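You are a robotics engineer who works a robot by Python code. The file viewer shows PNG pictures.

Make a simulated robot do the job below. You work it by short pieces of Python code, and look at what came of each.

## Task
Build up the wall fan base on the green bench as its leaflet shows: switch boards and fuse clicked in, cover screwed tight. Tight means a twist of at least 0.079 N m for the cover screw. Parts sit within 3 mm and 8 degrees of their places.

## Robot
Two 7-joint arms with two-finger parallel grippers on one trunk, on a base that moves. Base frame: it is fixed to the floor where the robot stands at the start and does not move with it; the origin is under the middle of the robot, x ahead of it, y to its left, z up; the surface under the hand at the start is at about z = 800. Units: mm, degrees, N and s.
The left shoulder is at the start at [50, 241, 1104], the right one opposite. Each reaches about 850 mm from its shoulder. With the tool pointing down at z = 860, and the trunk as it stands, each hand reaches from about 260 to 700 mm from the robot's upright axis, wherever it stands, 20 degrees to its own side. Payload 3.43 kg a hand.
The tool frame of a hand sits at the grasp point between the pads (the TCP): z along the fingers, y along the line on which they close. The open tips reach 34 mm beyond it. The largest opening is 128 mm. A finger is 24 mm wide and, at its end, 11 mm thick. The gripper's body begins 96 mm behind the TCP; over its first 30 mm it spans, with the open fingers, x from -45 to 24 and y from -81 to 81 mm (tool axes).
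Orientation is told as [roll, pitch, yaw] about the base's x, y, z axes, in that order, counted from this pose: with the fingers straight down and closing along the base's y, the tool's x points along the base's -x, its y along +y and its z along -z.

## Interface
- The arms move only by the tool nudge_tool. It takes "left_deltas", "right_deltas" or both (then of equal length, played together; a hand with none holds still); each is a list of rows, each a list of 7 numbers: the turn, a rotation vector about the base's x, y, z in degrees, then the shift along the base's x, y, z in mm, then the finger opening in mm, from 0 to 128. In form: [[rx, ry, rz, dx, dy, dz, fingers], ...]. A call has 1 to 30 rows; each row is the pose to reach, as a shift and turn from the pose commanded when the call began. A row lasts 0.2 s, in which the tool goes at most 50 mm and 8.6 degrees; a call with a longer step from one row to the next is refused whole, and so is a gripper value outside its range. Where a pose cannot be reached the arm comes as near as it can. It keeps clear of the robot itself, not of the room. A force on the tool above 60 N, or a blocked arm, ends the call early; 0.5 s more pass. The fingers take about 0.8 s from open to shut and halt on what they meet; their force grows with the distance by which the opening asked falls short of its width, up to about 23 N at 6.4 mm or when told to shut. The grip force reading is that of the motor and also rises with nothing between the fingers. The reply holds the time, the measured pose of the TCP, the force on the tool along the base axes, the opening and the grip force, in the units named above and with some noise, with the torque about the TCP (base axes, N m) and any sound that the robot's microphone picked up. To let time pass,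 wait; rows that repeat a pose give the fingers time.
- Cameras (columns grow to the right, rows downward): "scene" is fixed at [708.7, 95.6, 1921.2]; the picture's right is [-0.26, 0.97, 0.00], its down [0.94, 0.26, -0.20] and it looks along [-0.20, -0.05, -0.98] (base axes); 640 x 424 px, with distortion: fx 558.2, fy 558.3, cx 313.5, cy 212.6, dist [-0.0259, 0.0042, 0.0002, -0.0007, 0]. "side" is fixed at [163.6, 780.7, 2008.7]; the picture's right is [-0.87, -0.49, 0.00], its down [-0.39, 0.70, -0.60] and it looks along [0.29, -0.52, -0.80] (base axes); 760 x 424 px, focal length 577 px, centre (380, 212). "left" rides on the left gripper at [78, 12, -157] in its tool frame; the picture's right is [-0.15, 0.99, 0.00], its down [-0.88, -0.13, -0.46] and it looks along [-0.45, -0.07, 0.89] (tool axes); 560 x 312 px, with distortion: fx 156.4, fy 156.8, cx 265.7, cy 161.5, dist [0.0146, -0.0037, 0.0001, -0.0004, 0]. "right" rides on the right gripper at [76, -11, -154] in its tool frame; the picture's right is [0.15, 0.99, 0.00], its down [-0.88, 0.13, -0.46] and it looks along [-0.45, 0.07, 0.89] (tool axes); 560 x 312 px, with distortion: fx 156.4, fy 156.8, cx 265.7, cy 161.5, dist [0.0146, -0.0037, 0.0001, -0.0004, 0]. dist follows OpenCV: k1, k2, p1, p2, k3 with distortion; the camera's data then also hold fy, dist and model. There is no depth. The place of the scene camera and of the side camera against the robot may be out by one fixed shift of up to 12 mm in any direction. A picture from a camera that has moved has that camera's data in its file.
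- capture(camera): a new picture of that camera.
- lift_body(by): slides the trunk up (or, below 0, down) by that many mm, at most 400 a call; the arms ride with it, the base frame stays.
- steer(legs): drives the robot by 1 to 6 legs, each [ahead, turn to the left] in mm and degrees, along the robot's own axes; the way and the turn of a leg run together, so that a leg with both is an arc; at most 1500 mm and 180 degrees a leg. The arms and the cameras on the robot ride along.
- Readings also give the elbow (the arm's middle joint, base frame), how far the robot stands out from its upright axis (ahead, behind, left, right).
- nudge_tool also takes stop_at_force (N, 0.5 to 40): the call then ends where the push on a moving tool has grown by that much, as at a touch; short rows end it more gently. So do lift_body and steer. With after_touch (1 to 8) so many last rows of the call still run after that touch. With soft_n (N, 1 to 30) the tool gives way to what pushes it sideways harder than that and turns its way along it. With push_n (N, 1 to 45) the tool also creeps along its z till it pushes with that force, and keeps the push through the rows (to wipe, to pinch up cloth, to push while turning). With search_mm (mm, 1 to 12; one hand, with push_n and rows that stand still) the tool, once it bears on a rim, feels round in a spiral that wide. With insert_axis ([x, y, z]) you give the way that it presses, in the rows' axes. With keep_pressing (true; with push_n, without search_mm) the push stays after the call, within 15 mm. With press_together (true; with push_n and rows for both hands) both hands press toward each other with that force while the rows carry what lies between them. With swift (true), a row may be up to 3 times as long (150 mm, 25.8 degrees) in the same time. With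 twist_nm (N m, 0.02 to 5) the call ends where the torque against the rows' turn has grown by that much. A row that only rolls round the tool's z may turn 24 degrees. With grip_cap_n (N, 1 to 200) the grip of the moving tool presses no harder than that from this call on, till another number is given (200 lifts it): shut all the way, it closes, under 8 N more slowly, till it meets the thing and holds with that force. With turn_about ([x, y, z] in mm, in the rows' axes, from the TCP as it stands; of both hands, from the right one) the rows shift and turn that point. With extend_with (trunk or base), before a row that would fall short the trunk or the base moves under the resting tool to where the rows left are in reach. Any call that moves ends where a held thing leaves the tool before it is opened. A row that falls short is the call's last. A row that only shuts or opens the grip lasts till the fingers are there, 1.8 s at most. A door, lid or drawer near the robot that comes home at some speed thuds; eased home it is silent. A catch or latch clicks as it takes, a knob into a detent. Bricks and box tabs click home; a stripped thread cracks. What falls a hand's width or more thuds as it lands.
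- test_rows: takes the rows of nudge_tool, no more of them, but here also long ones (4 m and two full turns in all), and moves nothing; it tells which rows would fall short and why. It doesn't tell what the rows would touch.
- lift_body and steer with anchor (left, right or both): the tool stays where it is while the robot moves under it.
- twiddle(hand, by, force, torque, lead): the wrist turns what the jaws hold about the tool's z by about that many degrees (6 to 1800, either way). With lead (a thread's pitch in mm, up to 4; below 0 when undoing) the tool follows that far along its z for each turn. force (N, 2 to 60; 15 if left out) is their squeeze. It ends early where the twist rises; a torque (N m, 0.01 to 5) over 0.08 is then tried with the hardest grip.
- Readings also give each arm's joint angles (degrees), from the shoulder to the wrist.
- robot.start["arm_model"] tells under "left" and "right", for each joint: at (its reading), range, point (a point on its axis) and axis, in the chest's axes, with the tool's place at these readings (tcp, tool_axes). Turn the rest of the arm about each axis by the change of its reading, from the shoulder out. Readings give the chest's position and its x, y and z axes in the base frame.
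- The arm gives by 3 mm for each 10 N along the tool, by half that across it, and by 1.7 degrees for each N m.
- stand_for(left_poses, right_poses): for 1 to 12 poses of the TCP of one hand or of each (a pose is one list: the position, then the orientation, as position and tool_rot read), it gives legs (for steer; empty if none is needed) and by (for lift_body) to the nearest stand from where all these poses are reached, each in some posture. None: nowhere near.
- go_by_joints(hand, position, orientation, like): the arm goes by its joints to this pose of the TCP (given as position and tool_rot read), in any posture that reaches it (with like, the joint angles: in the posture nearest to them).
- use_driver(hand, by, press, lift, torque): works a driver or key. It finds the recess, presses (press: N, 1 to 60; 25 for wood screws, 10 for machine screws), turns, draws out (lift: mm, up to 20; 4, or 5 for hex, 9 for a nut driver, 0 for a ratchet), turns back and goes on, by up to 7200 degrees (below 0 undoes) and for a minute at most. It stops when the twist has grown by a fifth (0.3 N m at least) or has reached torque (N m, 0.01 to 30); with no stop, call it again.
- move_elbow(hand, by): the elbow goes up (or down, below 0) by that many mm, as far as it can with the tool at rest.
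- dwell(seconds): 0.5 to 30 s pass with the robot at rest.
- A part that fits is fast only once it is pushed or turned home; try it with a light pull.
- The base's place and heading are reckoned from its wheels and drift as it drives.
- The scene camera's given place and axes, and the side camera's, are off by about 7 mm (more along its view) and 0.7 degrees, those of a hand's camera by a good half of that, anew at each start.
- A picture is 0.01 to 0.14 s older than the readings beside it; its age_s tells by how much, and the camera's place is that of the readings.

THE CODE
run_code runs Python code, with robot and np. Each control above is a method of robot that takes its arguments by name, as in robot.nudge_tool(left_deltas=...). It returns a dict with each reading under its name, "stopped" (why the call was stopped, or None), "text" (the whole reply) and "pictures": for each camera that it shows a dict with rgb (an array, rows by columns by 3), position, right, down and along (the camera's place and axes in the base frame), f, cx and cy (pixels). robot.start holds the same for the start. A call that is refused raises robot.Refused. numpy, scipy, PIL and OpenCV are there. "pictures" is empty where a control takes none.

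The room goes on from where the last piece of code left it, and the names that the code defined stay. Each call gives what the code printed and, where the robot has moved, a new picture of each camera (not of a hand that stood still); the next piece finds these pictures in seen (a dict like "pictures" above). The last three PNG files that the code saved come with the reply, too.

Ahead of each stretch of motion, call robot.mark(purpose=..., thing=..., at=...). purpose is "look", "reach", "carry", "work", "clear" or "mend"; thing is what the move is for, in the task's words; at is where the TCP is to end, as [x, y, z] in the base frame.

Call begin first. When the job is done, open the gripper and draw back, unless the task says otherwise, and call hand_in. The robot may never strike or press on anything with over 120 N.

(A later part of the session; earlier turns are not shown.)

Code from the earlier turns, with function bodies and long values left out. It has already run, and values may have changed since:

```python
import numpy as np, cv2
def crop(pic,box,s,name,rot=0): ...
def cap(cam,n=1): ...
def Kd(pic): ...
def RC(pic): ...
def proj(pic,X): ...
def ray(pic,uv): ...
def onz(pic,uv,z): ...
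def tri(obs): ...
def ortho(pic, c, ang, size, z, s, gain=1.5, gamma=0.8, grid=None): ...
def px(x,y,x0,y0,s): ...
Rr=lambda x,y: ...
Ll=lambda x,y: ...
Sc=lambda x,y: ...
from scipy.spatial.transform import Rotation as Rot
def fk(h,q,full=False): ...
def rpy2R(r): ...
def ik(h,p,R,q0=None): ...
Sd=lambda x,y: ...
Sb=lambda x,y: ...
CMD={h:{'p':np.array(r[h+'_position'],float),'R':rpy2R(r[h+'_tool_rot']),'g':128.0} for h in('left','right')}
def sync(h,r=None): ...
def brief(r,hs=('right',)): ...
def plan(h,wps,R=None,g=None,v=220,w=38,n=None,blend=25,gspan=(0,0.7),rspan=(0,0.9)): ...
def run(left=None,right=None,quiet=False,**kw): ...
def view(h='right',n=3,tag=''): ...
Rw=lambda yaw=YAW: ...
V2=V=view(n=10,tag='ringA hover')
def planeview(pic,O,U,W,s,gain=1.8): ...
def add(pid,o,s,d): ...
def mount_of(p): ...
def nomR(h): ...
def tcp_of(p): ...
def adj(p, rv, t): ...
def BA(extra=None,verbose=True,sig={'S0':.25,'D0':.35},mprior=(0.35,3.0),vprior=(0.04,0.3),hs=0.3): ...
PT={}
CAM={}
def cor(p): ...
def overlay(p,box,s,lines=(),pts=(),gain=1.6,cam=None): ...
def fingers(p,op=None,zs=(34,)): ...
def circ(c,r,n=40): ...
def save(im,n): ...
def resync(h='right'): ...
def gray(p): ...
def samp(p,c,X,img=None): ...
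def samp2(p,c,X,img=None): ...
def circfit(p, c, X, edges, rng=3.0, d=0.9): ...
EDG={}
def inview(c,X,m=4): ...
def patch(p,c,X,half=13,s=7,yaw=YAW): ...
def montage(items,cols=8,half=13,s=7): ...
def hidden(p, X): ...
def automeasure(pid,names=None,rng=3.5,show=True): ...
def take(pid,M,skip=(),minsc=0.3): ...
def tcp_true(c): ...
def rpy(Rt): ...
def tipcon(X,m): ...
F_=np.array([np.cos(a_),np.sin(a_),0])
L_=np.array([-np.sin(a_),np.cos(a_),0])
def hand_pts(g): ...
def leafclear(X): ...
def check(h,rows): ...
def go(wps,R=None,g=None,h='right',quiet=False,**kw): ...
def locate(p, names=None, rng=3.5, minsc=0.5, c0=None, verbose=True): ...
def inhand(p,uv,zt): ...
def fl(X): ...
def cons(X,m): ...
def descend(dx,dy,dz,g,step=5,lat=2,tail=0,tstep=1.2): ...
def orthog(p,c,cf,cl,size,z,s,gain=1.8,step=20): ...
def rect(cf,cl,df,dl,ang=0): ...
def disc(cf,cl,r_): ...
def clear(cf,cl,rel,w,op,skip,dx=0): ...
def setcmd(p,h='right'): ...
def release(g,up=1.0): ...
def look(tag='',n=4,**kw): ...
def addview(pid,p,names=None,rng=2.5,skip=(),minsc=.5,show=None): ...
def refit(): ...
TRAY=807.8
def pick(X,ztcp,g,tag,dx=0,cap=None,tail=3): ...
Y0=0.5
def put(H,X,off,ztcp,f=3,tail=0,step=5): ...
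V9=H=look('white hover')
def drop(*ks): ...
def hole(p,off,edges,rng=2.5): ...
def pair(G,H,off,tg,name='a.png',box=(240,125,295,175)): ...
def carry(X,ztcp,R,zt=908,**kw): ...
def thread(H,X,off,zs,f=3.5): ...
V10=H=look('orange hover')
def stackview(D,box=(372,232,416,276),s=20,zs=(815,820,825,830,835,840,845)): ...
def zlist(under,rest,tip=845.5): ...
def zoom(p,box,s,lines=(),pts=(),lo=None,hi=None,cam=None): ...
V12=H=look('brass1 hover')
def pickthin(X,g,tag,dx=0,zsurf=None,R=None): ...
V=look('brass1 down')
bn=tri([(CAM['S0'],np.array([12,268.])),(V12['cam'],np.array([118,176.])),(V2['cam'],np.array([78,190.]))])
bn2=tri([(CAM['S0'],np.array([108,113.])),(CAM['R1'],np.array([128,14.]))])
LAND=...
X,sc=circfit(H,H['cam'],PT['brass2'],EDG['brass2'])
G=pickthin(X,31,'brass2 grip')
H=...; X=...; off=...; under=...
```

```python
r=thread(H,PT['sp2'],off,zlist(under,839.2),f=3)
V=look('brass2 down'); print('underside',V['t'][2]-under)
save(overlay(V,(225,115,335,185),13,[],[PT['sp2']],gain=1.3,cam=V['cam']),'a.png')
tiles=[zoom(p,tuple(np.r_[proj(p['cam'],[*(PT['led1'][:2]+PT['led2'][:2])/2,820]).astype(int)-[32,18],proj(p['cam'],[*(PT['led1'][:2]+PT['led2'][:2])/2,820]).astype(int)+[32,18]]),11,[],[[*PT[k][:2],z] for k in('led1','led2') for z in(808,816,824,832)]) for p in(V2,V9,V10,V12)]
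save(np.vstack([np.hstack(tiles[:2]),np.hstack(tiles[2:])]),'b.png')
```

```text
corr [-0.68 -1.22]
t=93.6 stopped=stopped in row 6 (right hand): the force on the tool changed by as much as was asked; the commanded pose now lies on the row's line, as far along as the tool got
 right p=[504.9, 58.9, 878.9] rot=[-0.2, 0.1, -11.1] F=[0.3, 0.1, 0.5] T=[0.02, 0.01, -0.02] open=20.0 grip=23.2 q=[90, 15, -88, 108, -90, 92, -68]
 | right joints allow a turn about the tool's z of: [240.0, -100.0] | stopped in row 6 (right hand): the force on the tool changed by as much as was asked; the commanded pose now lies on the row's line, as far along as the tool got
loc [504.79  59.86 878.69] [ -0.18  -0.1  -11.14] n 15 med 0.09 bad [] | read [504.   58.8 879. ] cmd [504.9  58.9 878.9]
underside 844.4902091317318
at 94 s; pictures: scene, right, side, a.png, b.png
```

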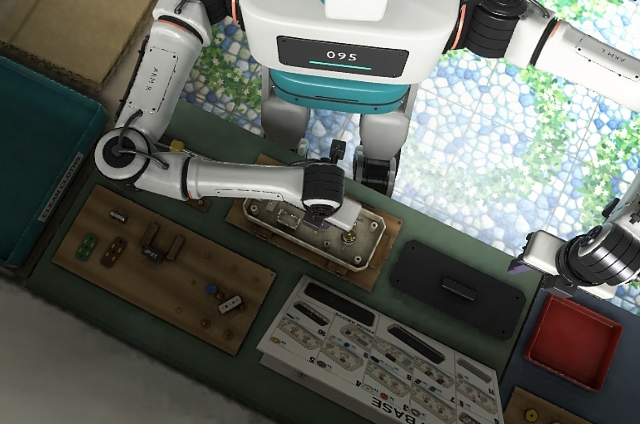

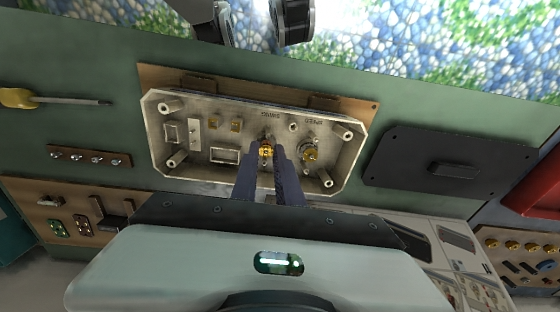

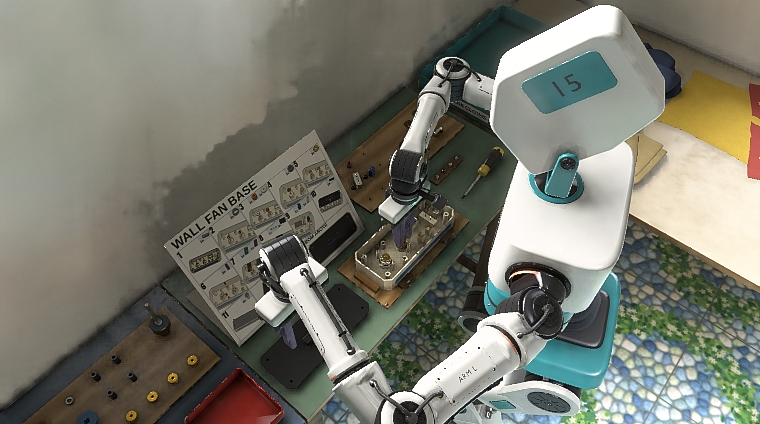

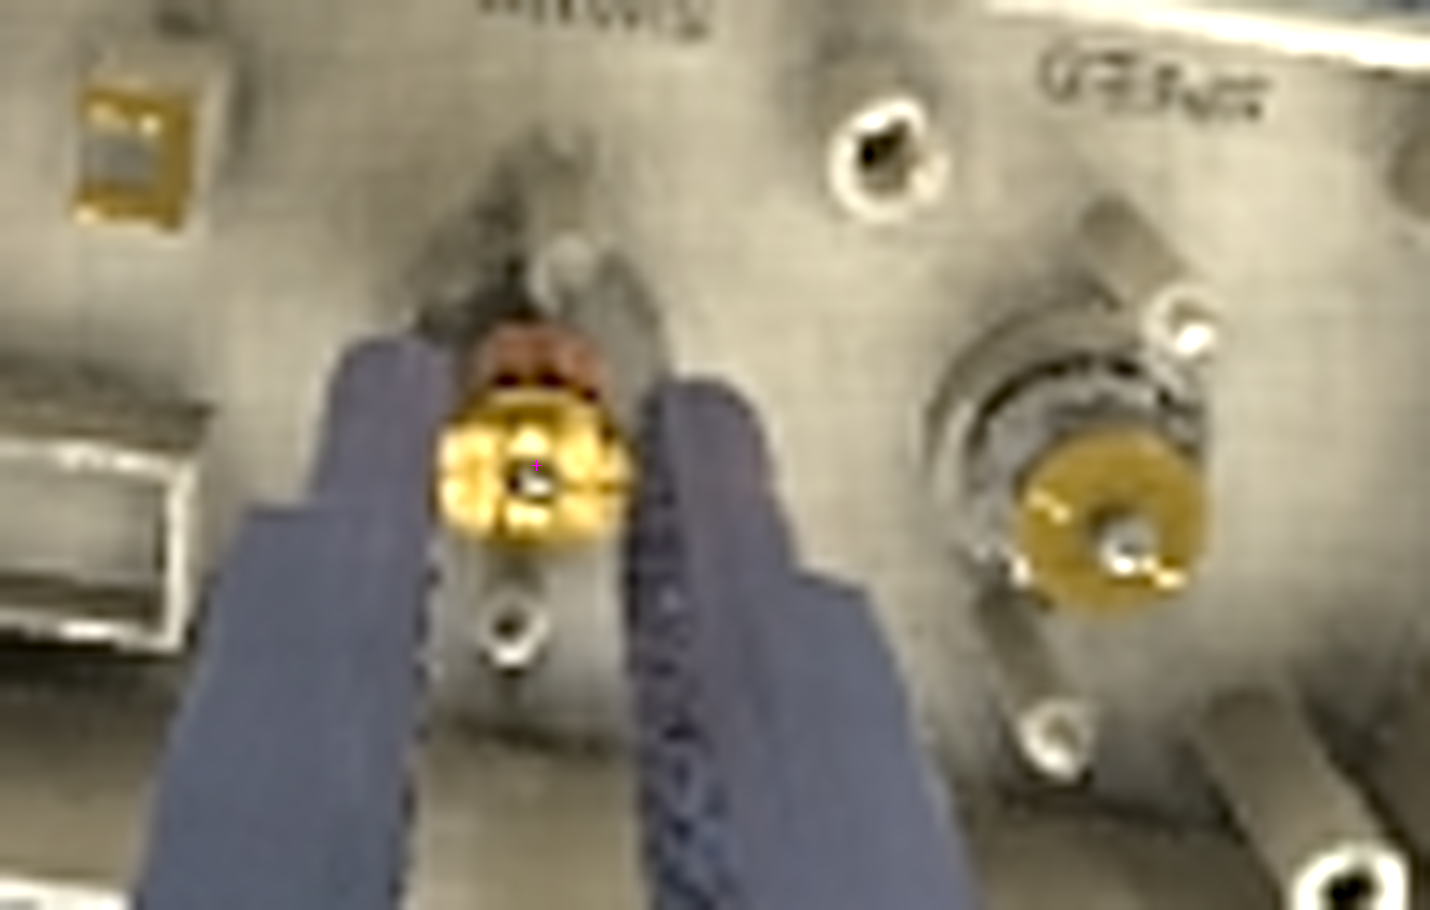

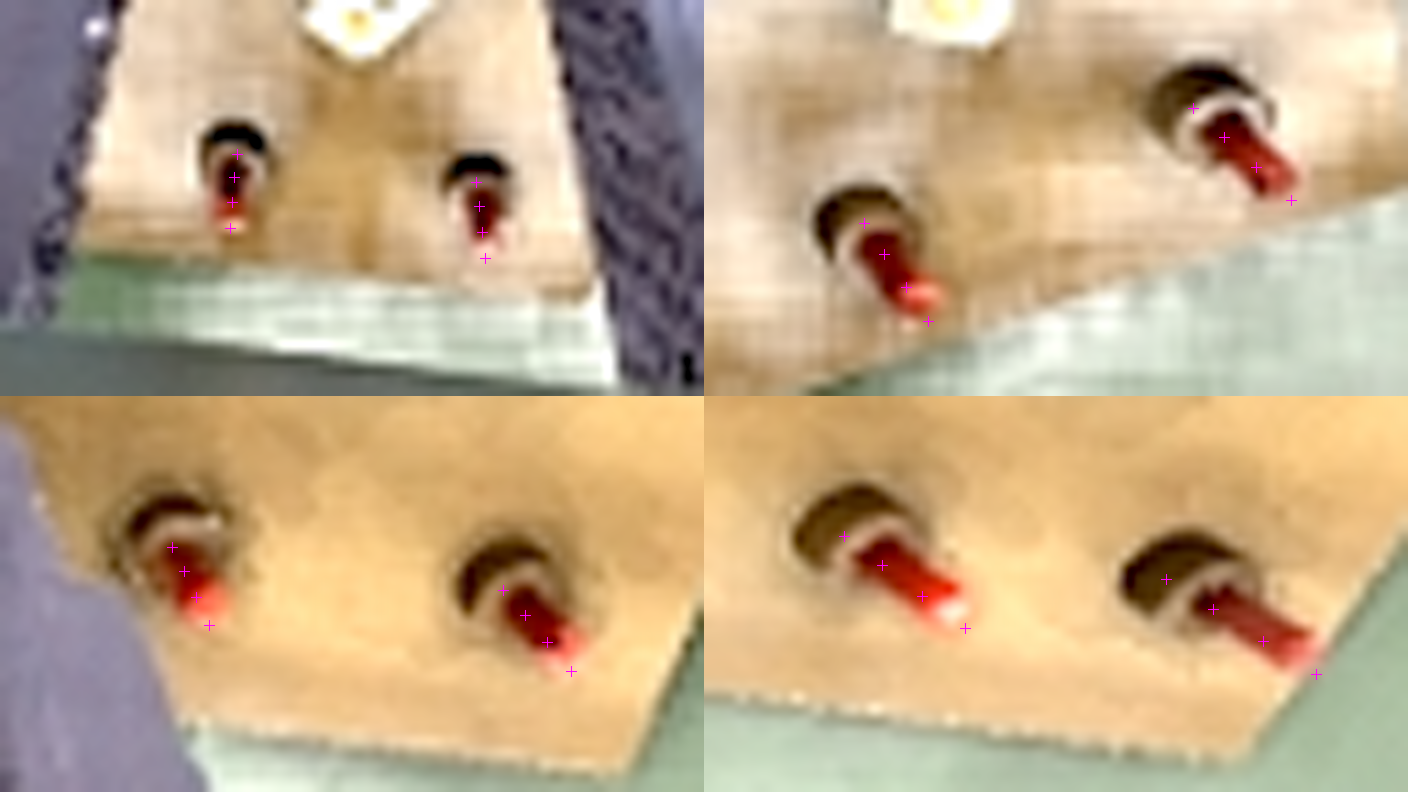

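```python
Vx=view(n=12); Vx.update(cam=V['cam'],t=V['t'],R=V['R'])
def tdisc(p,off,th,r_,dz=0):
    a=np.linspace(0,2*np.pi,40); Q=np.c_[r_*np.cos(a),r_*np.sin(a),0*a+dz]@Rot.from_euler('y',th,degrees=True).as_matrix().T
    return p['t']+(Q+off)@p['R'].T
bx=(251,136,281,166)
S2=PT['sp2']
save(np.hstack([zoom(Vx,bx,24,hi=255,lo=0),zoom(Vx,bx,24,[tdisc(V,off,-20,10.8),tdisc(V,off,-20,2.8),(circ(S2,2.4),(255,0,255))],hi=255,lo=0)]),'a.png')
D=cap('side',8); save(zoom(D,(385,220,420,260),22,cam=CAM['D0'],hi=200),'b.png')
print((V['R'].T@(S2-V['t'])).round(2),off)
```

```text
[ 0.38  0.78 33.5 ] [-0.11146709  0.5353978  31.52127181]
at 94 s; pictures: a.png, b.png
```

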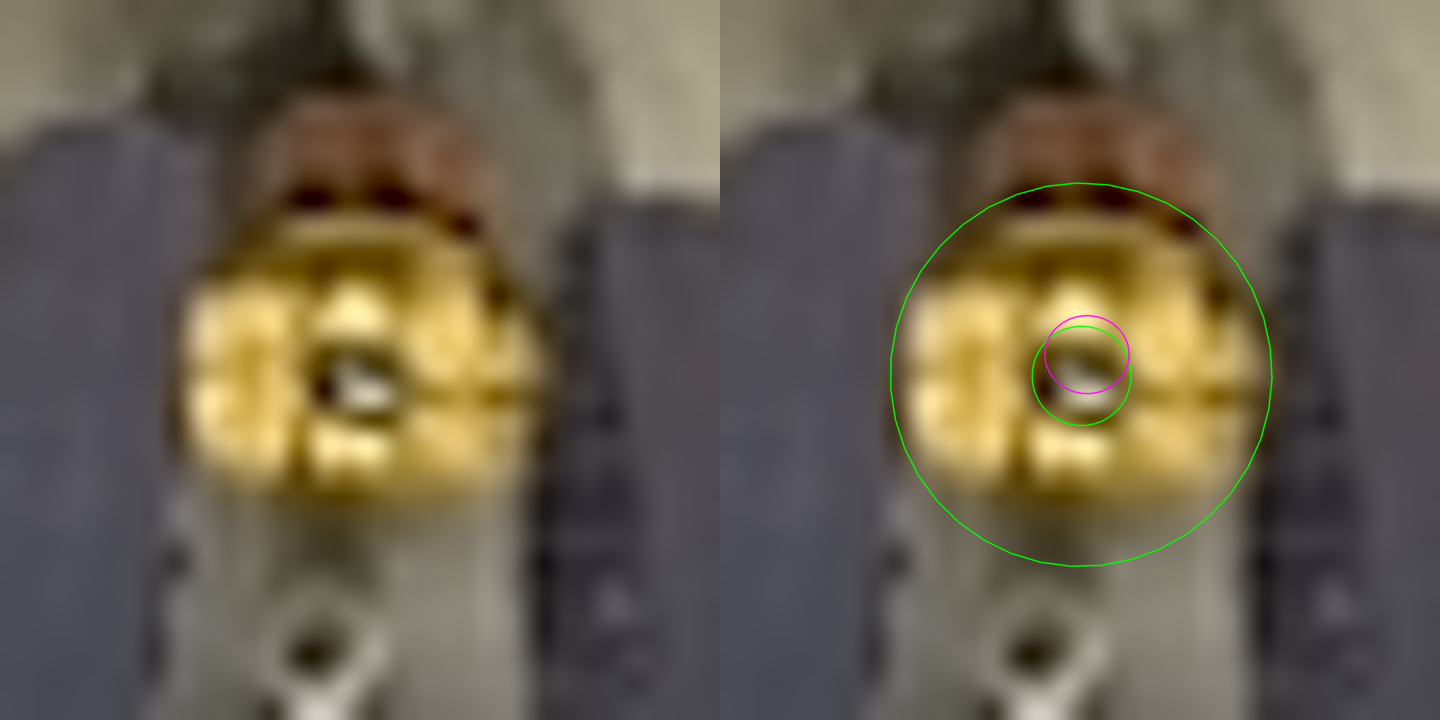

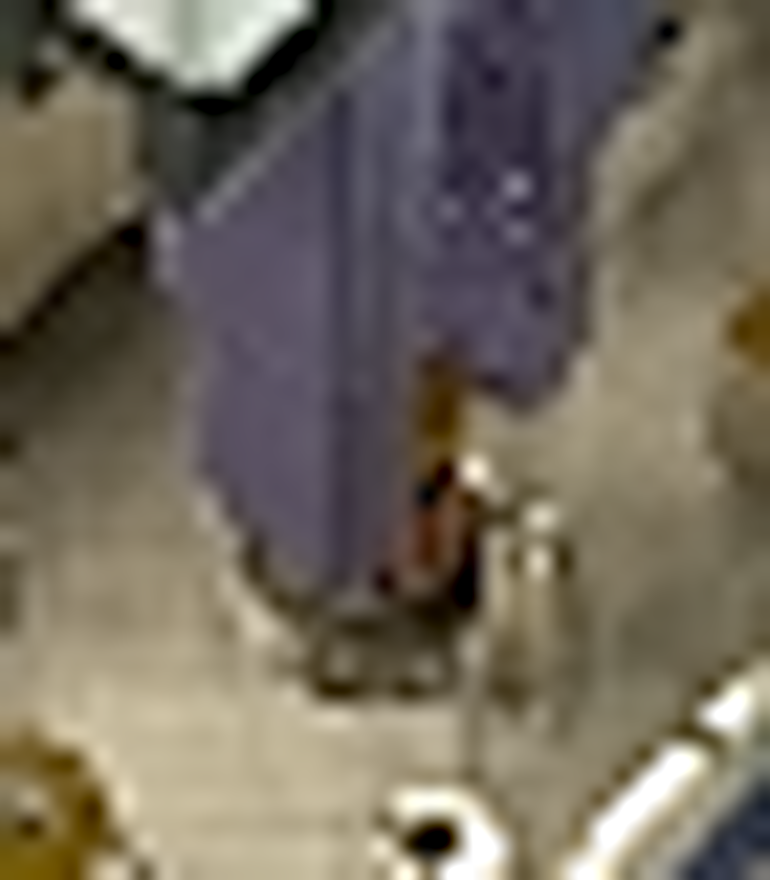

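```python
robot.mark(purpose='mend',thing='second brass disc',at=[504,60,873.5])
s=-0.9*F_+0.2*L_
rows=[[0,0,0,*(s[:2]*.5),0,0],[0,0,0,*s[:2],0,0]]+[[0,0,0,*s[:2],-z,0] for z in(.7,1.5,2.3,3.1,3.9,4.7,5.5,6.2)]
r=run(right=rows,stop_at_force=6)
V=look('brass2 down2',n=8); print('underside',V['t'][2]-under,(V['R'].T@(S2-V['t'])).round(2))
save(np.hstack([zoom(V,bx,24,hi=255,lo=0),zoom(V,bx,24,[tdisc(V,off,0,10.8),tdisc(V,off,0,2.8),(circ(S2,2.4),(255,0,255))],hi=255,lo=0)]),'a.png')
```

```text
t=95.7 stopped=None
 right p=[504.6, 57.4, 874.7] rot=[-0.1, 0.1, -11.0] F=[-0.8, 2.4, 2.4] T=[0.09, -0.02, 0.01] open=20.0 grip=23.2 q=[89, 16, -89, 108, -90, 91, -68]
 | right joints allow a turn about the tool's z of: [240.0, -100.0]
loc [504.21  59.59 874.4 ] [  0.03  -0.12 -11.11] n 17 med 0.09 bad [] | read [503.1  58.2 874.8] cmd [503.9  60.2 872.5]
underside 840.2017358912836 [-0.13  1.04 29.22]
at 96 s; pictures: scene, right, side, a.png
```

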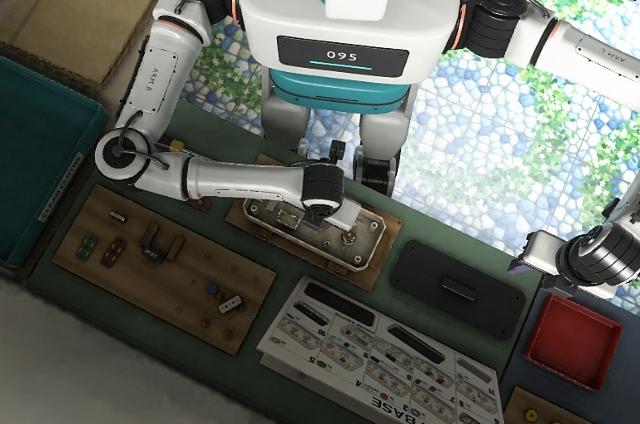

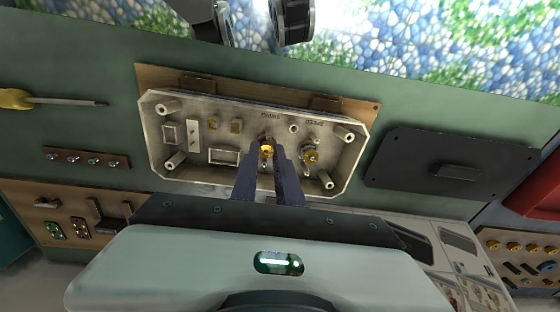

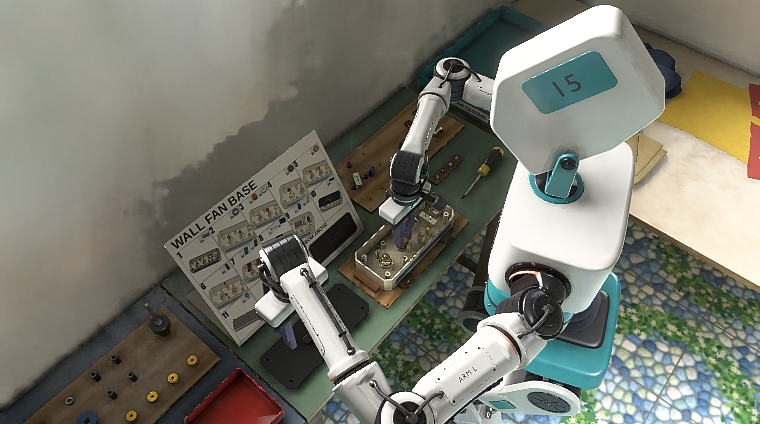

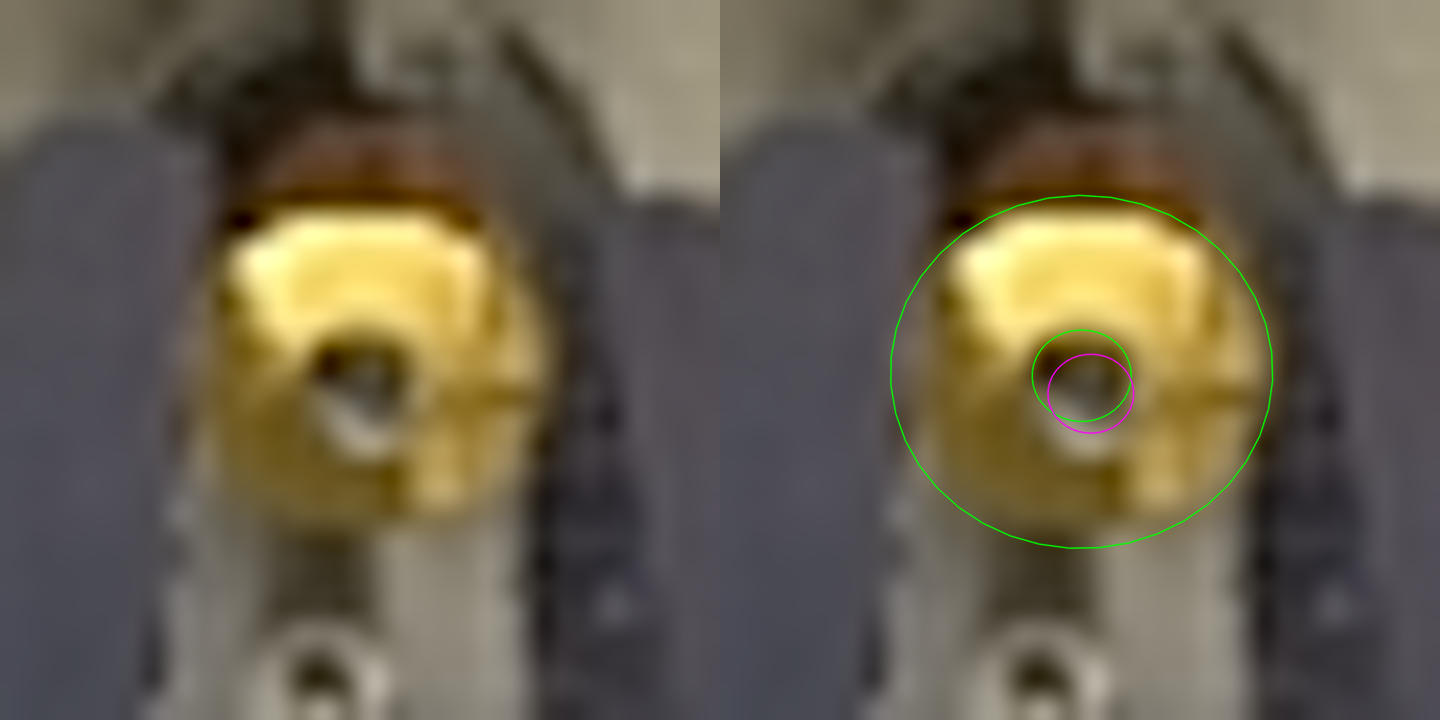

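```python
robot.mark(purpose='clear',thing='second brass disc',at=[504,60,905])
release(30,up=0.4)
V=look('brass2 released',n=6)
save(zoom(V,(240,125,335,180),15,[circ([*PT[k][:2],841.7],10.8) for k in('sp1','sp2')],hi=255,lo=0),'a.png')
def o_(p): return proj(p['cam'],[*(PT['led1'][:2]+PT['led2'][:2])/2,820]).astype(int)-[32,18]
def q_(p,x,y): return (p['cam'],px(x,y,*o_(p),11))
LED2=tri([q_(V2,230,222),q_(V9,923-704,299),q_(V10,205,603-396),q_(V12,947-704,607-396)])
LED1=tri([q_(V2,487,240),q_(V9,1279-704,183),q_(V10,566,645-396),q_(V12,1299-704,651-396)])
print(fl(LED1[0]),LED1[1]);print(fl(LED2[0]),LED2[1])
T2=tri([q_(V2,234,172),q_(V9,879-704,246),q_(V10,181,558-396),q_(V12,877-704,553-396)])
T1=tri([q_(V2,480,200),q_(V9,1221-704,127),q_(V10,520,603-396),q_(V12,1215-704,599-396)])
print(fl(T1[0]),fl(T2[0]))
```

```text
loc [504.75  57.88 872.66] [ -0.05  -0.07 -11.17] n 16 med 0.11 bad [] | read [503.2  57.1 872.3] cmd [504.2  59.6 874.8]
[762.22696348  91.66363135 828.7392993 ] [array([-0.1,  0.1]), array([-0.3, -0.5]), array([-0. ,  0.4]), array([ 0.3, -0. ])]
[763.19140554  42.54531501 828.58087772] [array([ 0.2, -0.7]), array([-0.4,  0.4]), array([0.1, 0.5]), array([0.3, 0.3])]
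[762.48000916  91.3941722  815.25332383] [762.75481585  41.99494586 814.97776212]
at 97 s; pictures: scene, right, side, a.png
```

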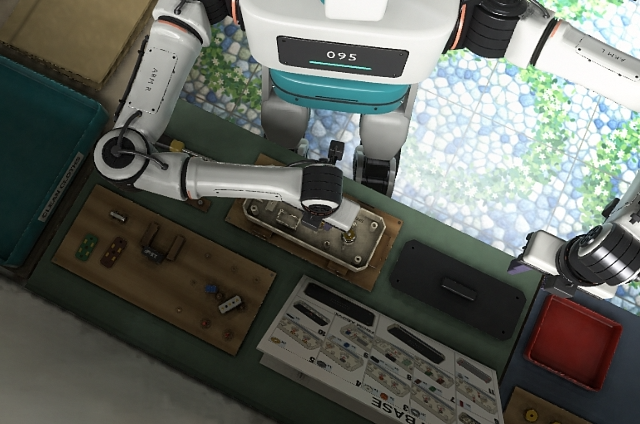

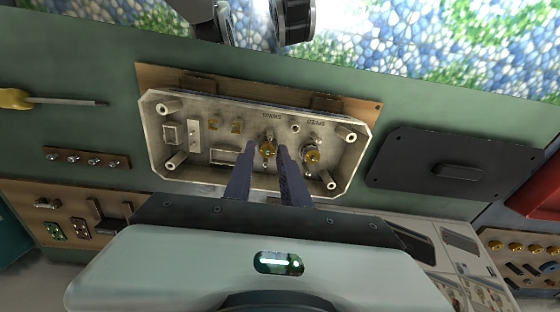

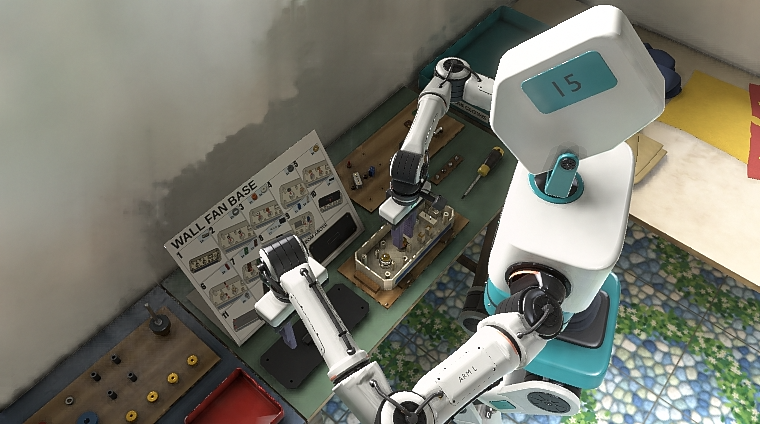

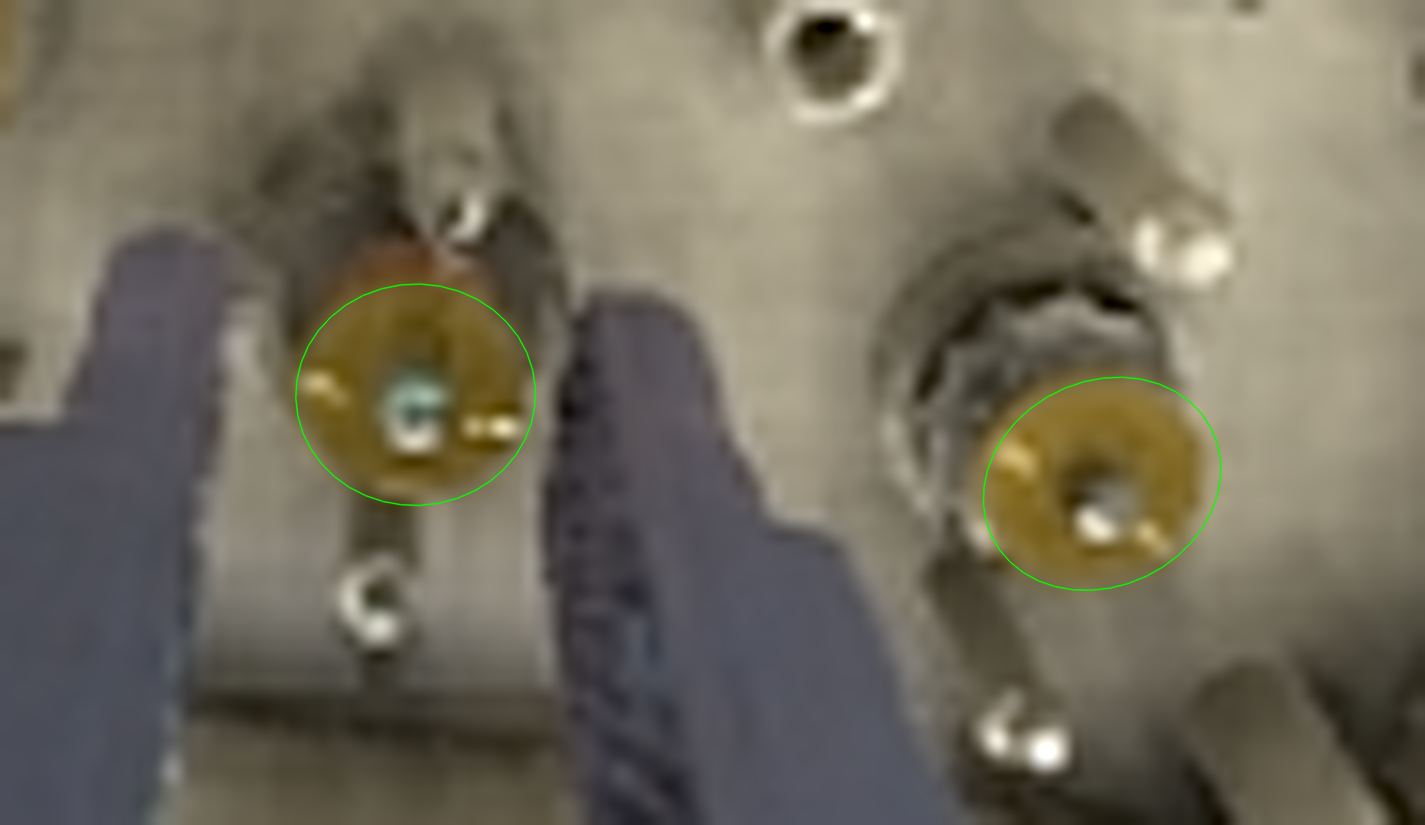

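```python
PT['L1']=(LED1[0]+T1[0])/2; PT['L2']=(LED2[0]+T2[0])/2
X=PT['L2']
robot.mark(purpose='reach',thing='first red pin',at=[X[0],X[1],856])
carry(X,872,Rw(),g=17)
V14=H=look('led2 hover',n=6)
save(zoom(H,(235,115,345,180),13,fingers(H),[[*PT[k][:2],z] for k in('L1','L2') for z in(808,815,829)]),'a.png')
```

```text
rows 12 leaflet clearance 22.3
t=100.0 stopped=None
 right p=[756.7, -104.6, 872.6] rot=[0.0, -0.2, -10.8] F=[-0.1, 0.4, -0.1] T=[0.0, 0.0, -0.04] open=16.8 grip=0.1 q=[89, 28, -87, 65, -92, 91, -124]
 | right joints allow a turn about the tool's z of: [290.0, -40.0]
loc [ 755.7  -103.8   872.08] [  0.03  -0.26 -10.99] n 9 med 0.11 bad [] | read [ 757.  -102.9  873. ] cmd [ 757.  -104.1  872. ]
at 100 s; pictures: scene, right, side, a.png
```

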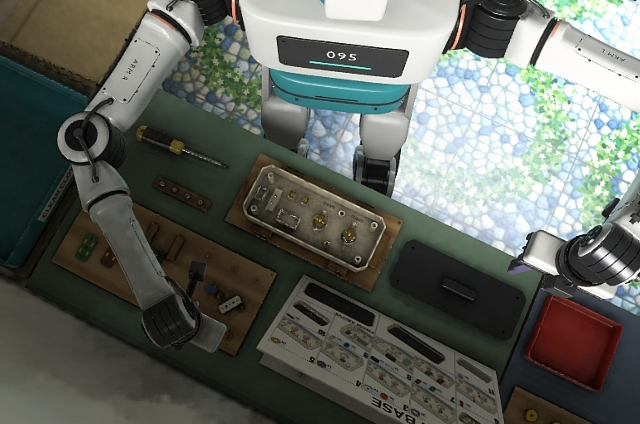

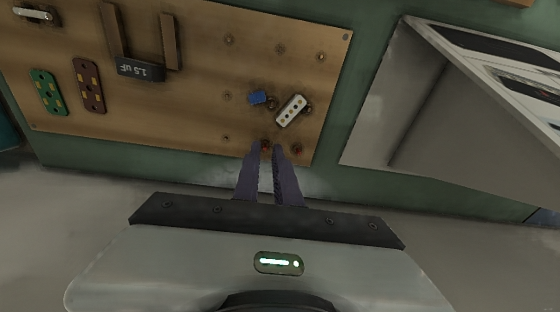

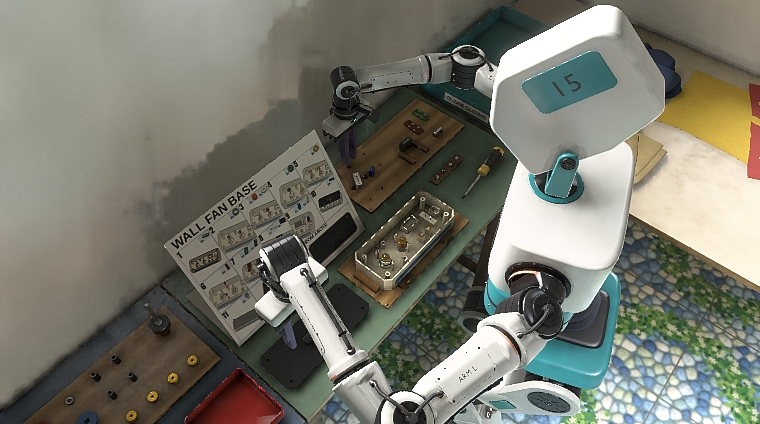

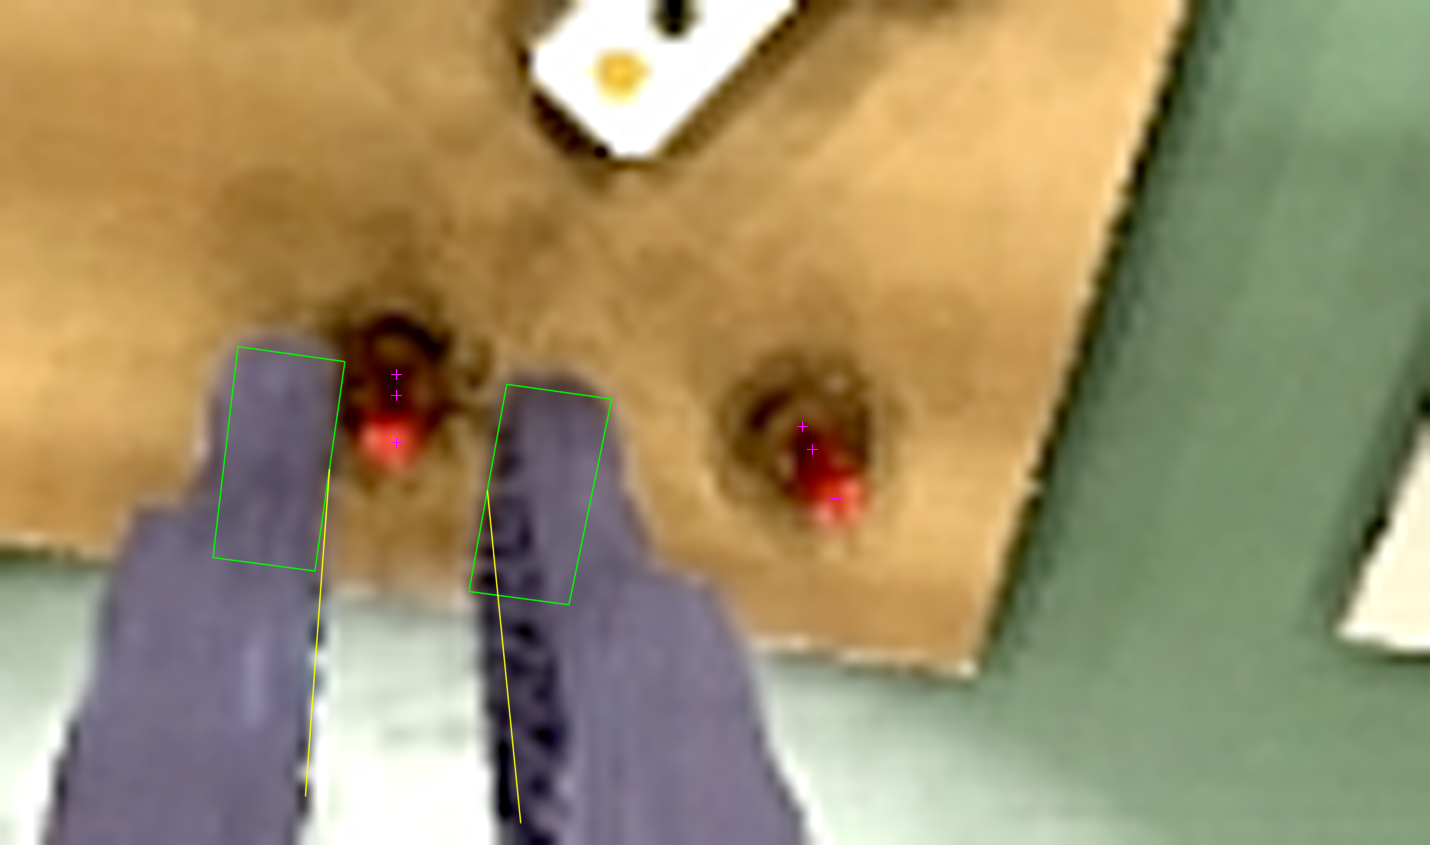

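```python
G=pick(PT['L2']-1.0*L_,854.8,17,'led2 grip')
if G is not None and 2<G['open']<9:
    off=G['R'].T@(PT['L2']-G['t']); off[1]=Y0; under=G['t'][2]-TRAY; print('off',off,'under',under)
    X=PT['hF']-Rw()@off
    robot.mark(purpose='carry',thing='first red pin',at=[X[0],X[1],868])
    t=CMD['right']['p']
    go([[t[0],t[1],920],[X[0],X[1],920],[X[0],X[1],832+under+5]],Rw(),blend=22,v=240)
    H=look('led over hF',n=8)
    def axis(p,off,zs): return [p['t']+p['R']@[off[0],off[1],z] for z in zs]
    bx=(250,126,284,166)
    save(np.hstack([zoom(G,bx,20,[],axis(G,off,[under,under-21])),zoom(H,bx,20,[circ(PT['hF'],3.2),circ(PT['hF'],5.6)],axis(H,off,[under,under-21]))]),'a.png')
    print('to go',(PT['hF']-H['t']-H['R']@[off[0],off[1],under]).round(2))
```

```text
t=102.3 stopped=None
 right p=[757.6, -106.5, 855.4] rot=[0.0, -0.2, -10.8] F=[0.2, 0.4, 0.5] T=[0.02, 0.03, -0.03] open=4.6 grip=22.7 q=[87, 28, -88, 65, -93, 90, -124]
 | left_mean force: [-0.17, 0.03, -0.13] | right_mean force: [-0.15, -0.18, 0.05] | right joints allow a turn about the tool's z of: [290.0, -40.0]
loc [ 756.91 -105.02  855.23] [  0.09  -0.28 -10.97] n 9 med 0.09 bad ['greenN'] | read [ 757.  -105.6  855.1] cmd [ 756.8 -105.1  854.8]
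part in tool [ 0.23 -0.12 33.45]
off [ 0.23166074  0.5        33.45186443] under 47.43049834047531
rows 12 leaflet clearance 20.0
t=105.1 stopped=None
 right p=[545.2, 83.9, 883.7] rot=[0.1, 0.0, -10.8] F=[-0.1, 0.3, 0.3] T=[0.0, 0.02, 0.0] open=4.6 grip=22.7 q=[90, 11, -88, 96, -90, 92, -76]
 | right joints allow a turn about the tool's z of: [250.0, -90.0]
loc [546.14  85.54 884.31] [  0.17  -0.16 -11.02] n 16 med 0.12 bad [] | read [546.4  84.7 884.6] cmd [544.3  85.1 884.4]
to go [-2.   -0.57 -4.93]
at 105 s; pictures: scene, right, side, a.png
```

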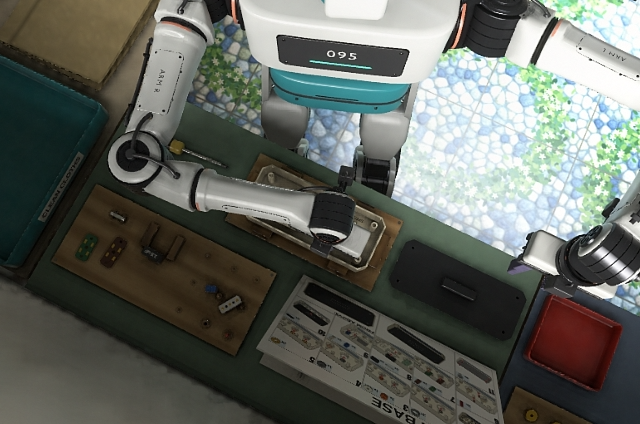

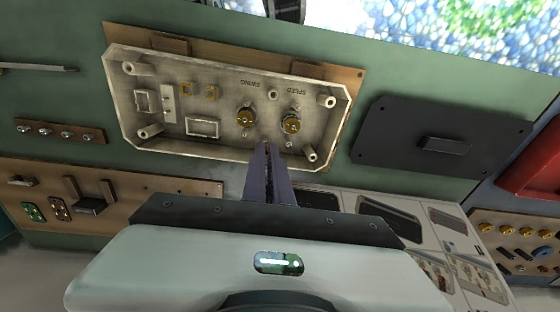

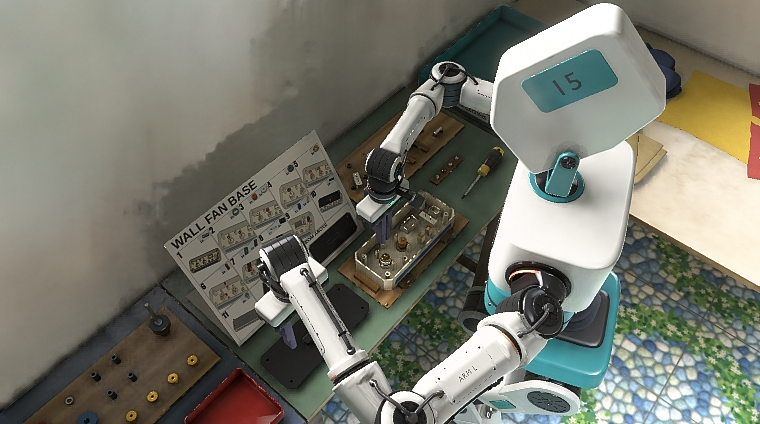

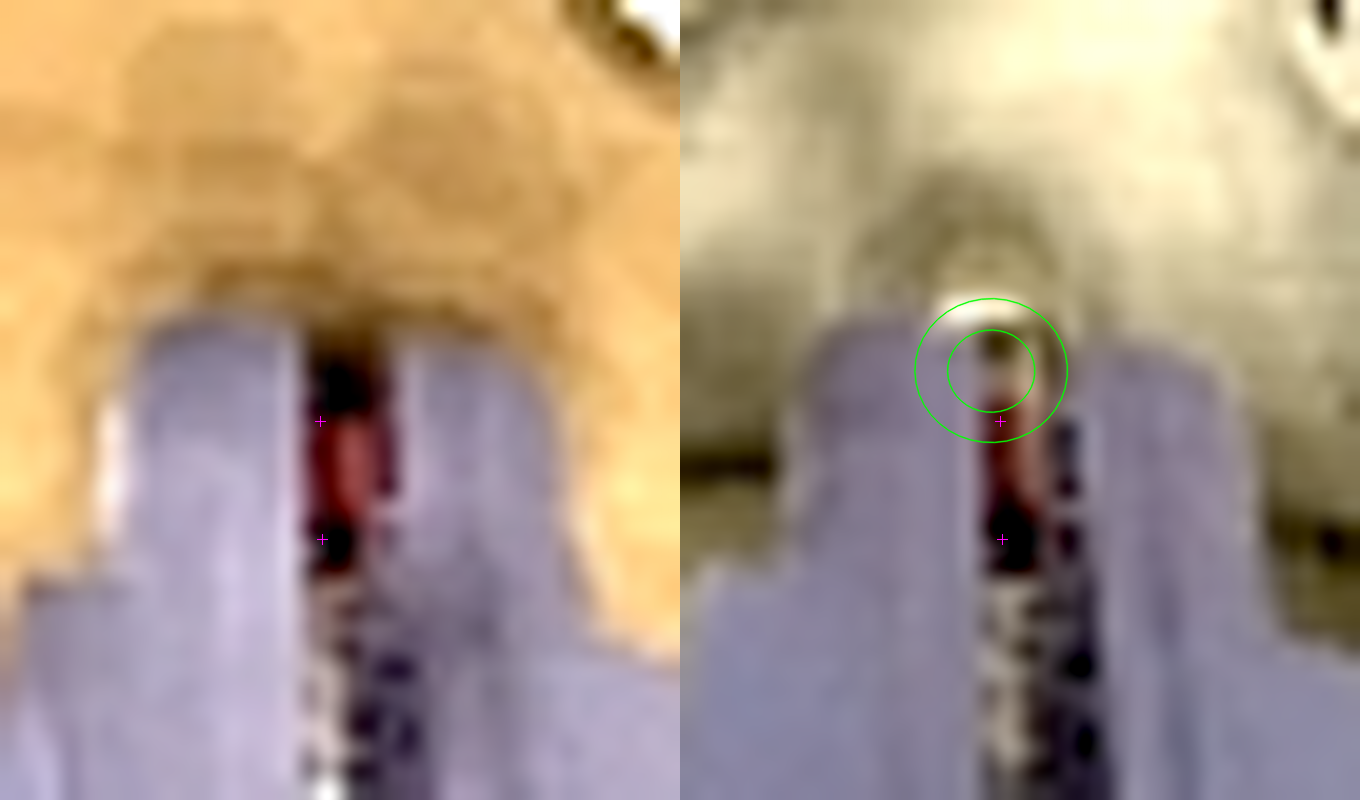

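```python
def settle(H,X,off,dz,tol=.45,tag='',**kw):
    d=np.array(X)-H['t']-H['R']@off
    if np.linalg.norm(d[:2])<tol and not dz: return H
    run(right=[[0,0,0,d[0],d[1],dz*.5,0],[0,0,0,d[0],d[1],dz,0]],quiet=True)
    H=look(tag,**kw); print('left to go',(np.array(X)-H['t']-H['R']@off).round(2)); return H
offb=np.array([off[0],off[1],under])
H=settle(H,PT['hF'],offb,-3.2)
d=PT['hF']-H['t']-H['R']@offb
if np.linalg.norm(d[:2])<.9:
    r=thread(H,PT['hF'],offb,[832+under+z for z in(1,0,-1,-2.2,-4,-6,-8,-10,-11.3,-12.3)],f=3)
    V=look('led down'); print('underside',V['t'][2]-under,(V['R'].T@(PT['hF']-V['t'])).round(2))
    save(zoom(V,(240,120,295,175),15,[circ(PT['hF'],3.2),circ(PT['hF'],5.6)],axis(V,off,[under,under-21])),'a.png')
```

```text
loc [544.48  85.41 880.62] [  0.13  -0.12 -11.06] n 17 med 0.1 bad ['hN'] | read [544.1  84.4 880.5] cmd [544.1  85.  881.1]
left to go [-0.31 -0.41 -1.24]
corr [-0.31 -0.41]
t=107.5 stopped=stopped in row 6 (right hand): the force on the tool changed by as much as was asked; the commanded pose now lies on the row's line, as far along as the tool got
 right p=[543.2, 84.0, 878.6] rot=[0.1, 0.0, -10.8] F=[0.2, -0.1, -0.1] T=[0.01, 0.0, 0.01] open=4.6 grip=22.9 q=[89, 11, -88, 97, -91, 92, -75]
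 | right joints allow a turn about the tool's z of: [250.0, -90.0] | stopped in row 6 (right hand): the force on the tool changed by as much as was asked; the commanded pose now lies on the row's line, as far along as the tool got
loc [543.6   84.61 878.21] [  0.12  -0.07 -11.04] n 16 med 0.11 bad [] | read [542.7  83.4 877.8] cmd [543.2  84.  878.6]
underside 830.77799719294 [-0.3   1.   46.25]
at 107 s; pictures: scene, right, side, a.png
```

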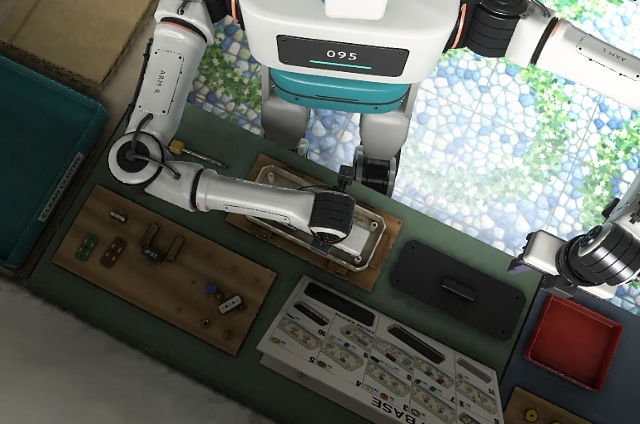

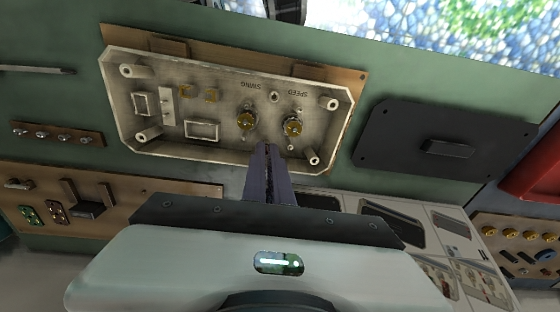

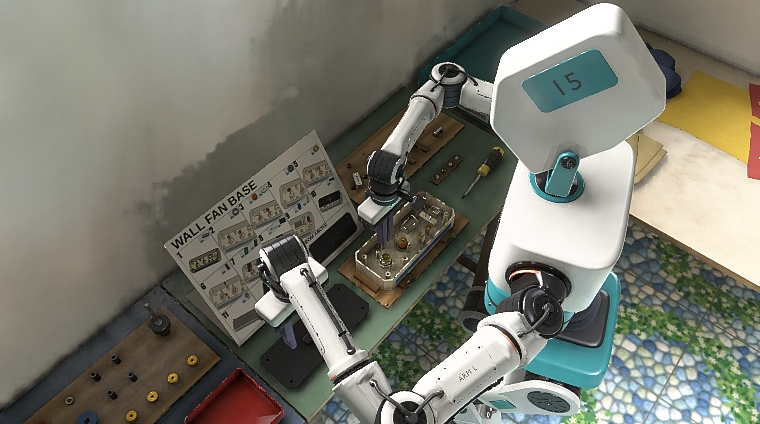

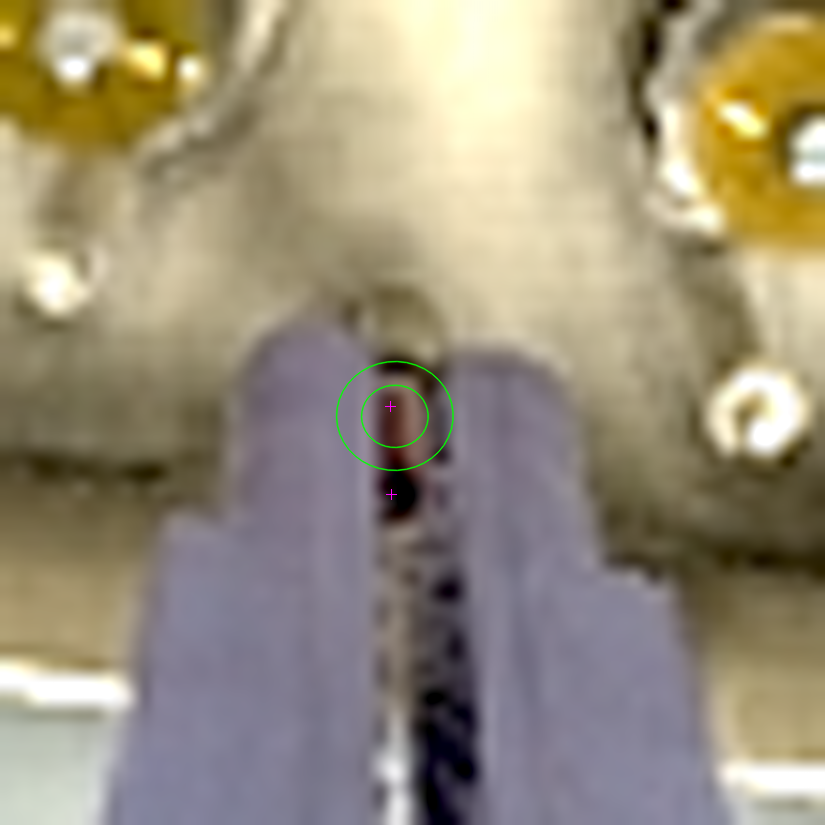

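```python
d=PT['hF']-V['t']-V['R']@offb; print(d)
rows=[[0,0,0,d[0],d[1],z,0] for z in(.5,0,-1,-2,-3.5,-5.5,-7.5,-9,-10.2,-11.2)]
r=run(right=rows,stop_at_force=3.5)
V=look('led down'); print('underside',V['t'][2]-under,(V['R'].T@(PT['hF']-V['t'])).round(2))
save(zoom(V,(240,120,295,175),15,[circ(PT['hF'],3.2),circ(PT['hF'],5.6)],axis(V,off,[under,under-21])),'a.png')
```

```text
[0.61310403 0.38636196 1.17768162]
t=110.1 stopped=stopped in row 10 (right hand): the force on the tool changed by as much as was asked; the commanded pose now lies on the row's line, as far along as the tool got
 right p=[543.1, 83.7, 869.0] rot=[0.1, 0.0, -10.8] F=[0.0, 0.0, 0.9] T=[-0.01, -0.01, -0.01] open=4.6 grip=23.3 q=[88, 12, -89, 97, -92, 91, -75]
 | right joints allow a turn about the tool's z of: [250.0, -90.0] | stopped in row 10 (right hand): the force on the tool changed by as much as was asked; the commanded pose now lies on the row's line, as far along as the tool got
loc [544.02  84.28 869.05] [  0.12  -0.08 -11.03] n 17 med 0.17 bad ['hN', 's2', 's3', 's4'] | read [543.3  82.8 869.2] cmd [543.1  83.7 869. ]
underside 821.6232624418399 [ 0.17  1.26 37.1 ]
at 110 s; pictures: scene, right, side, a.png
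```

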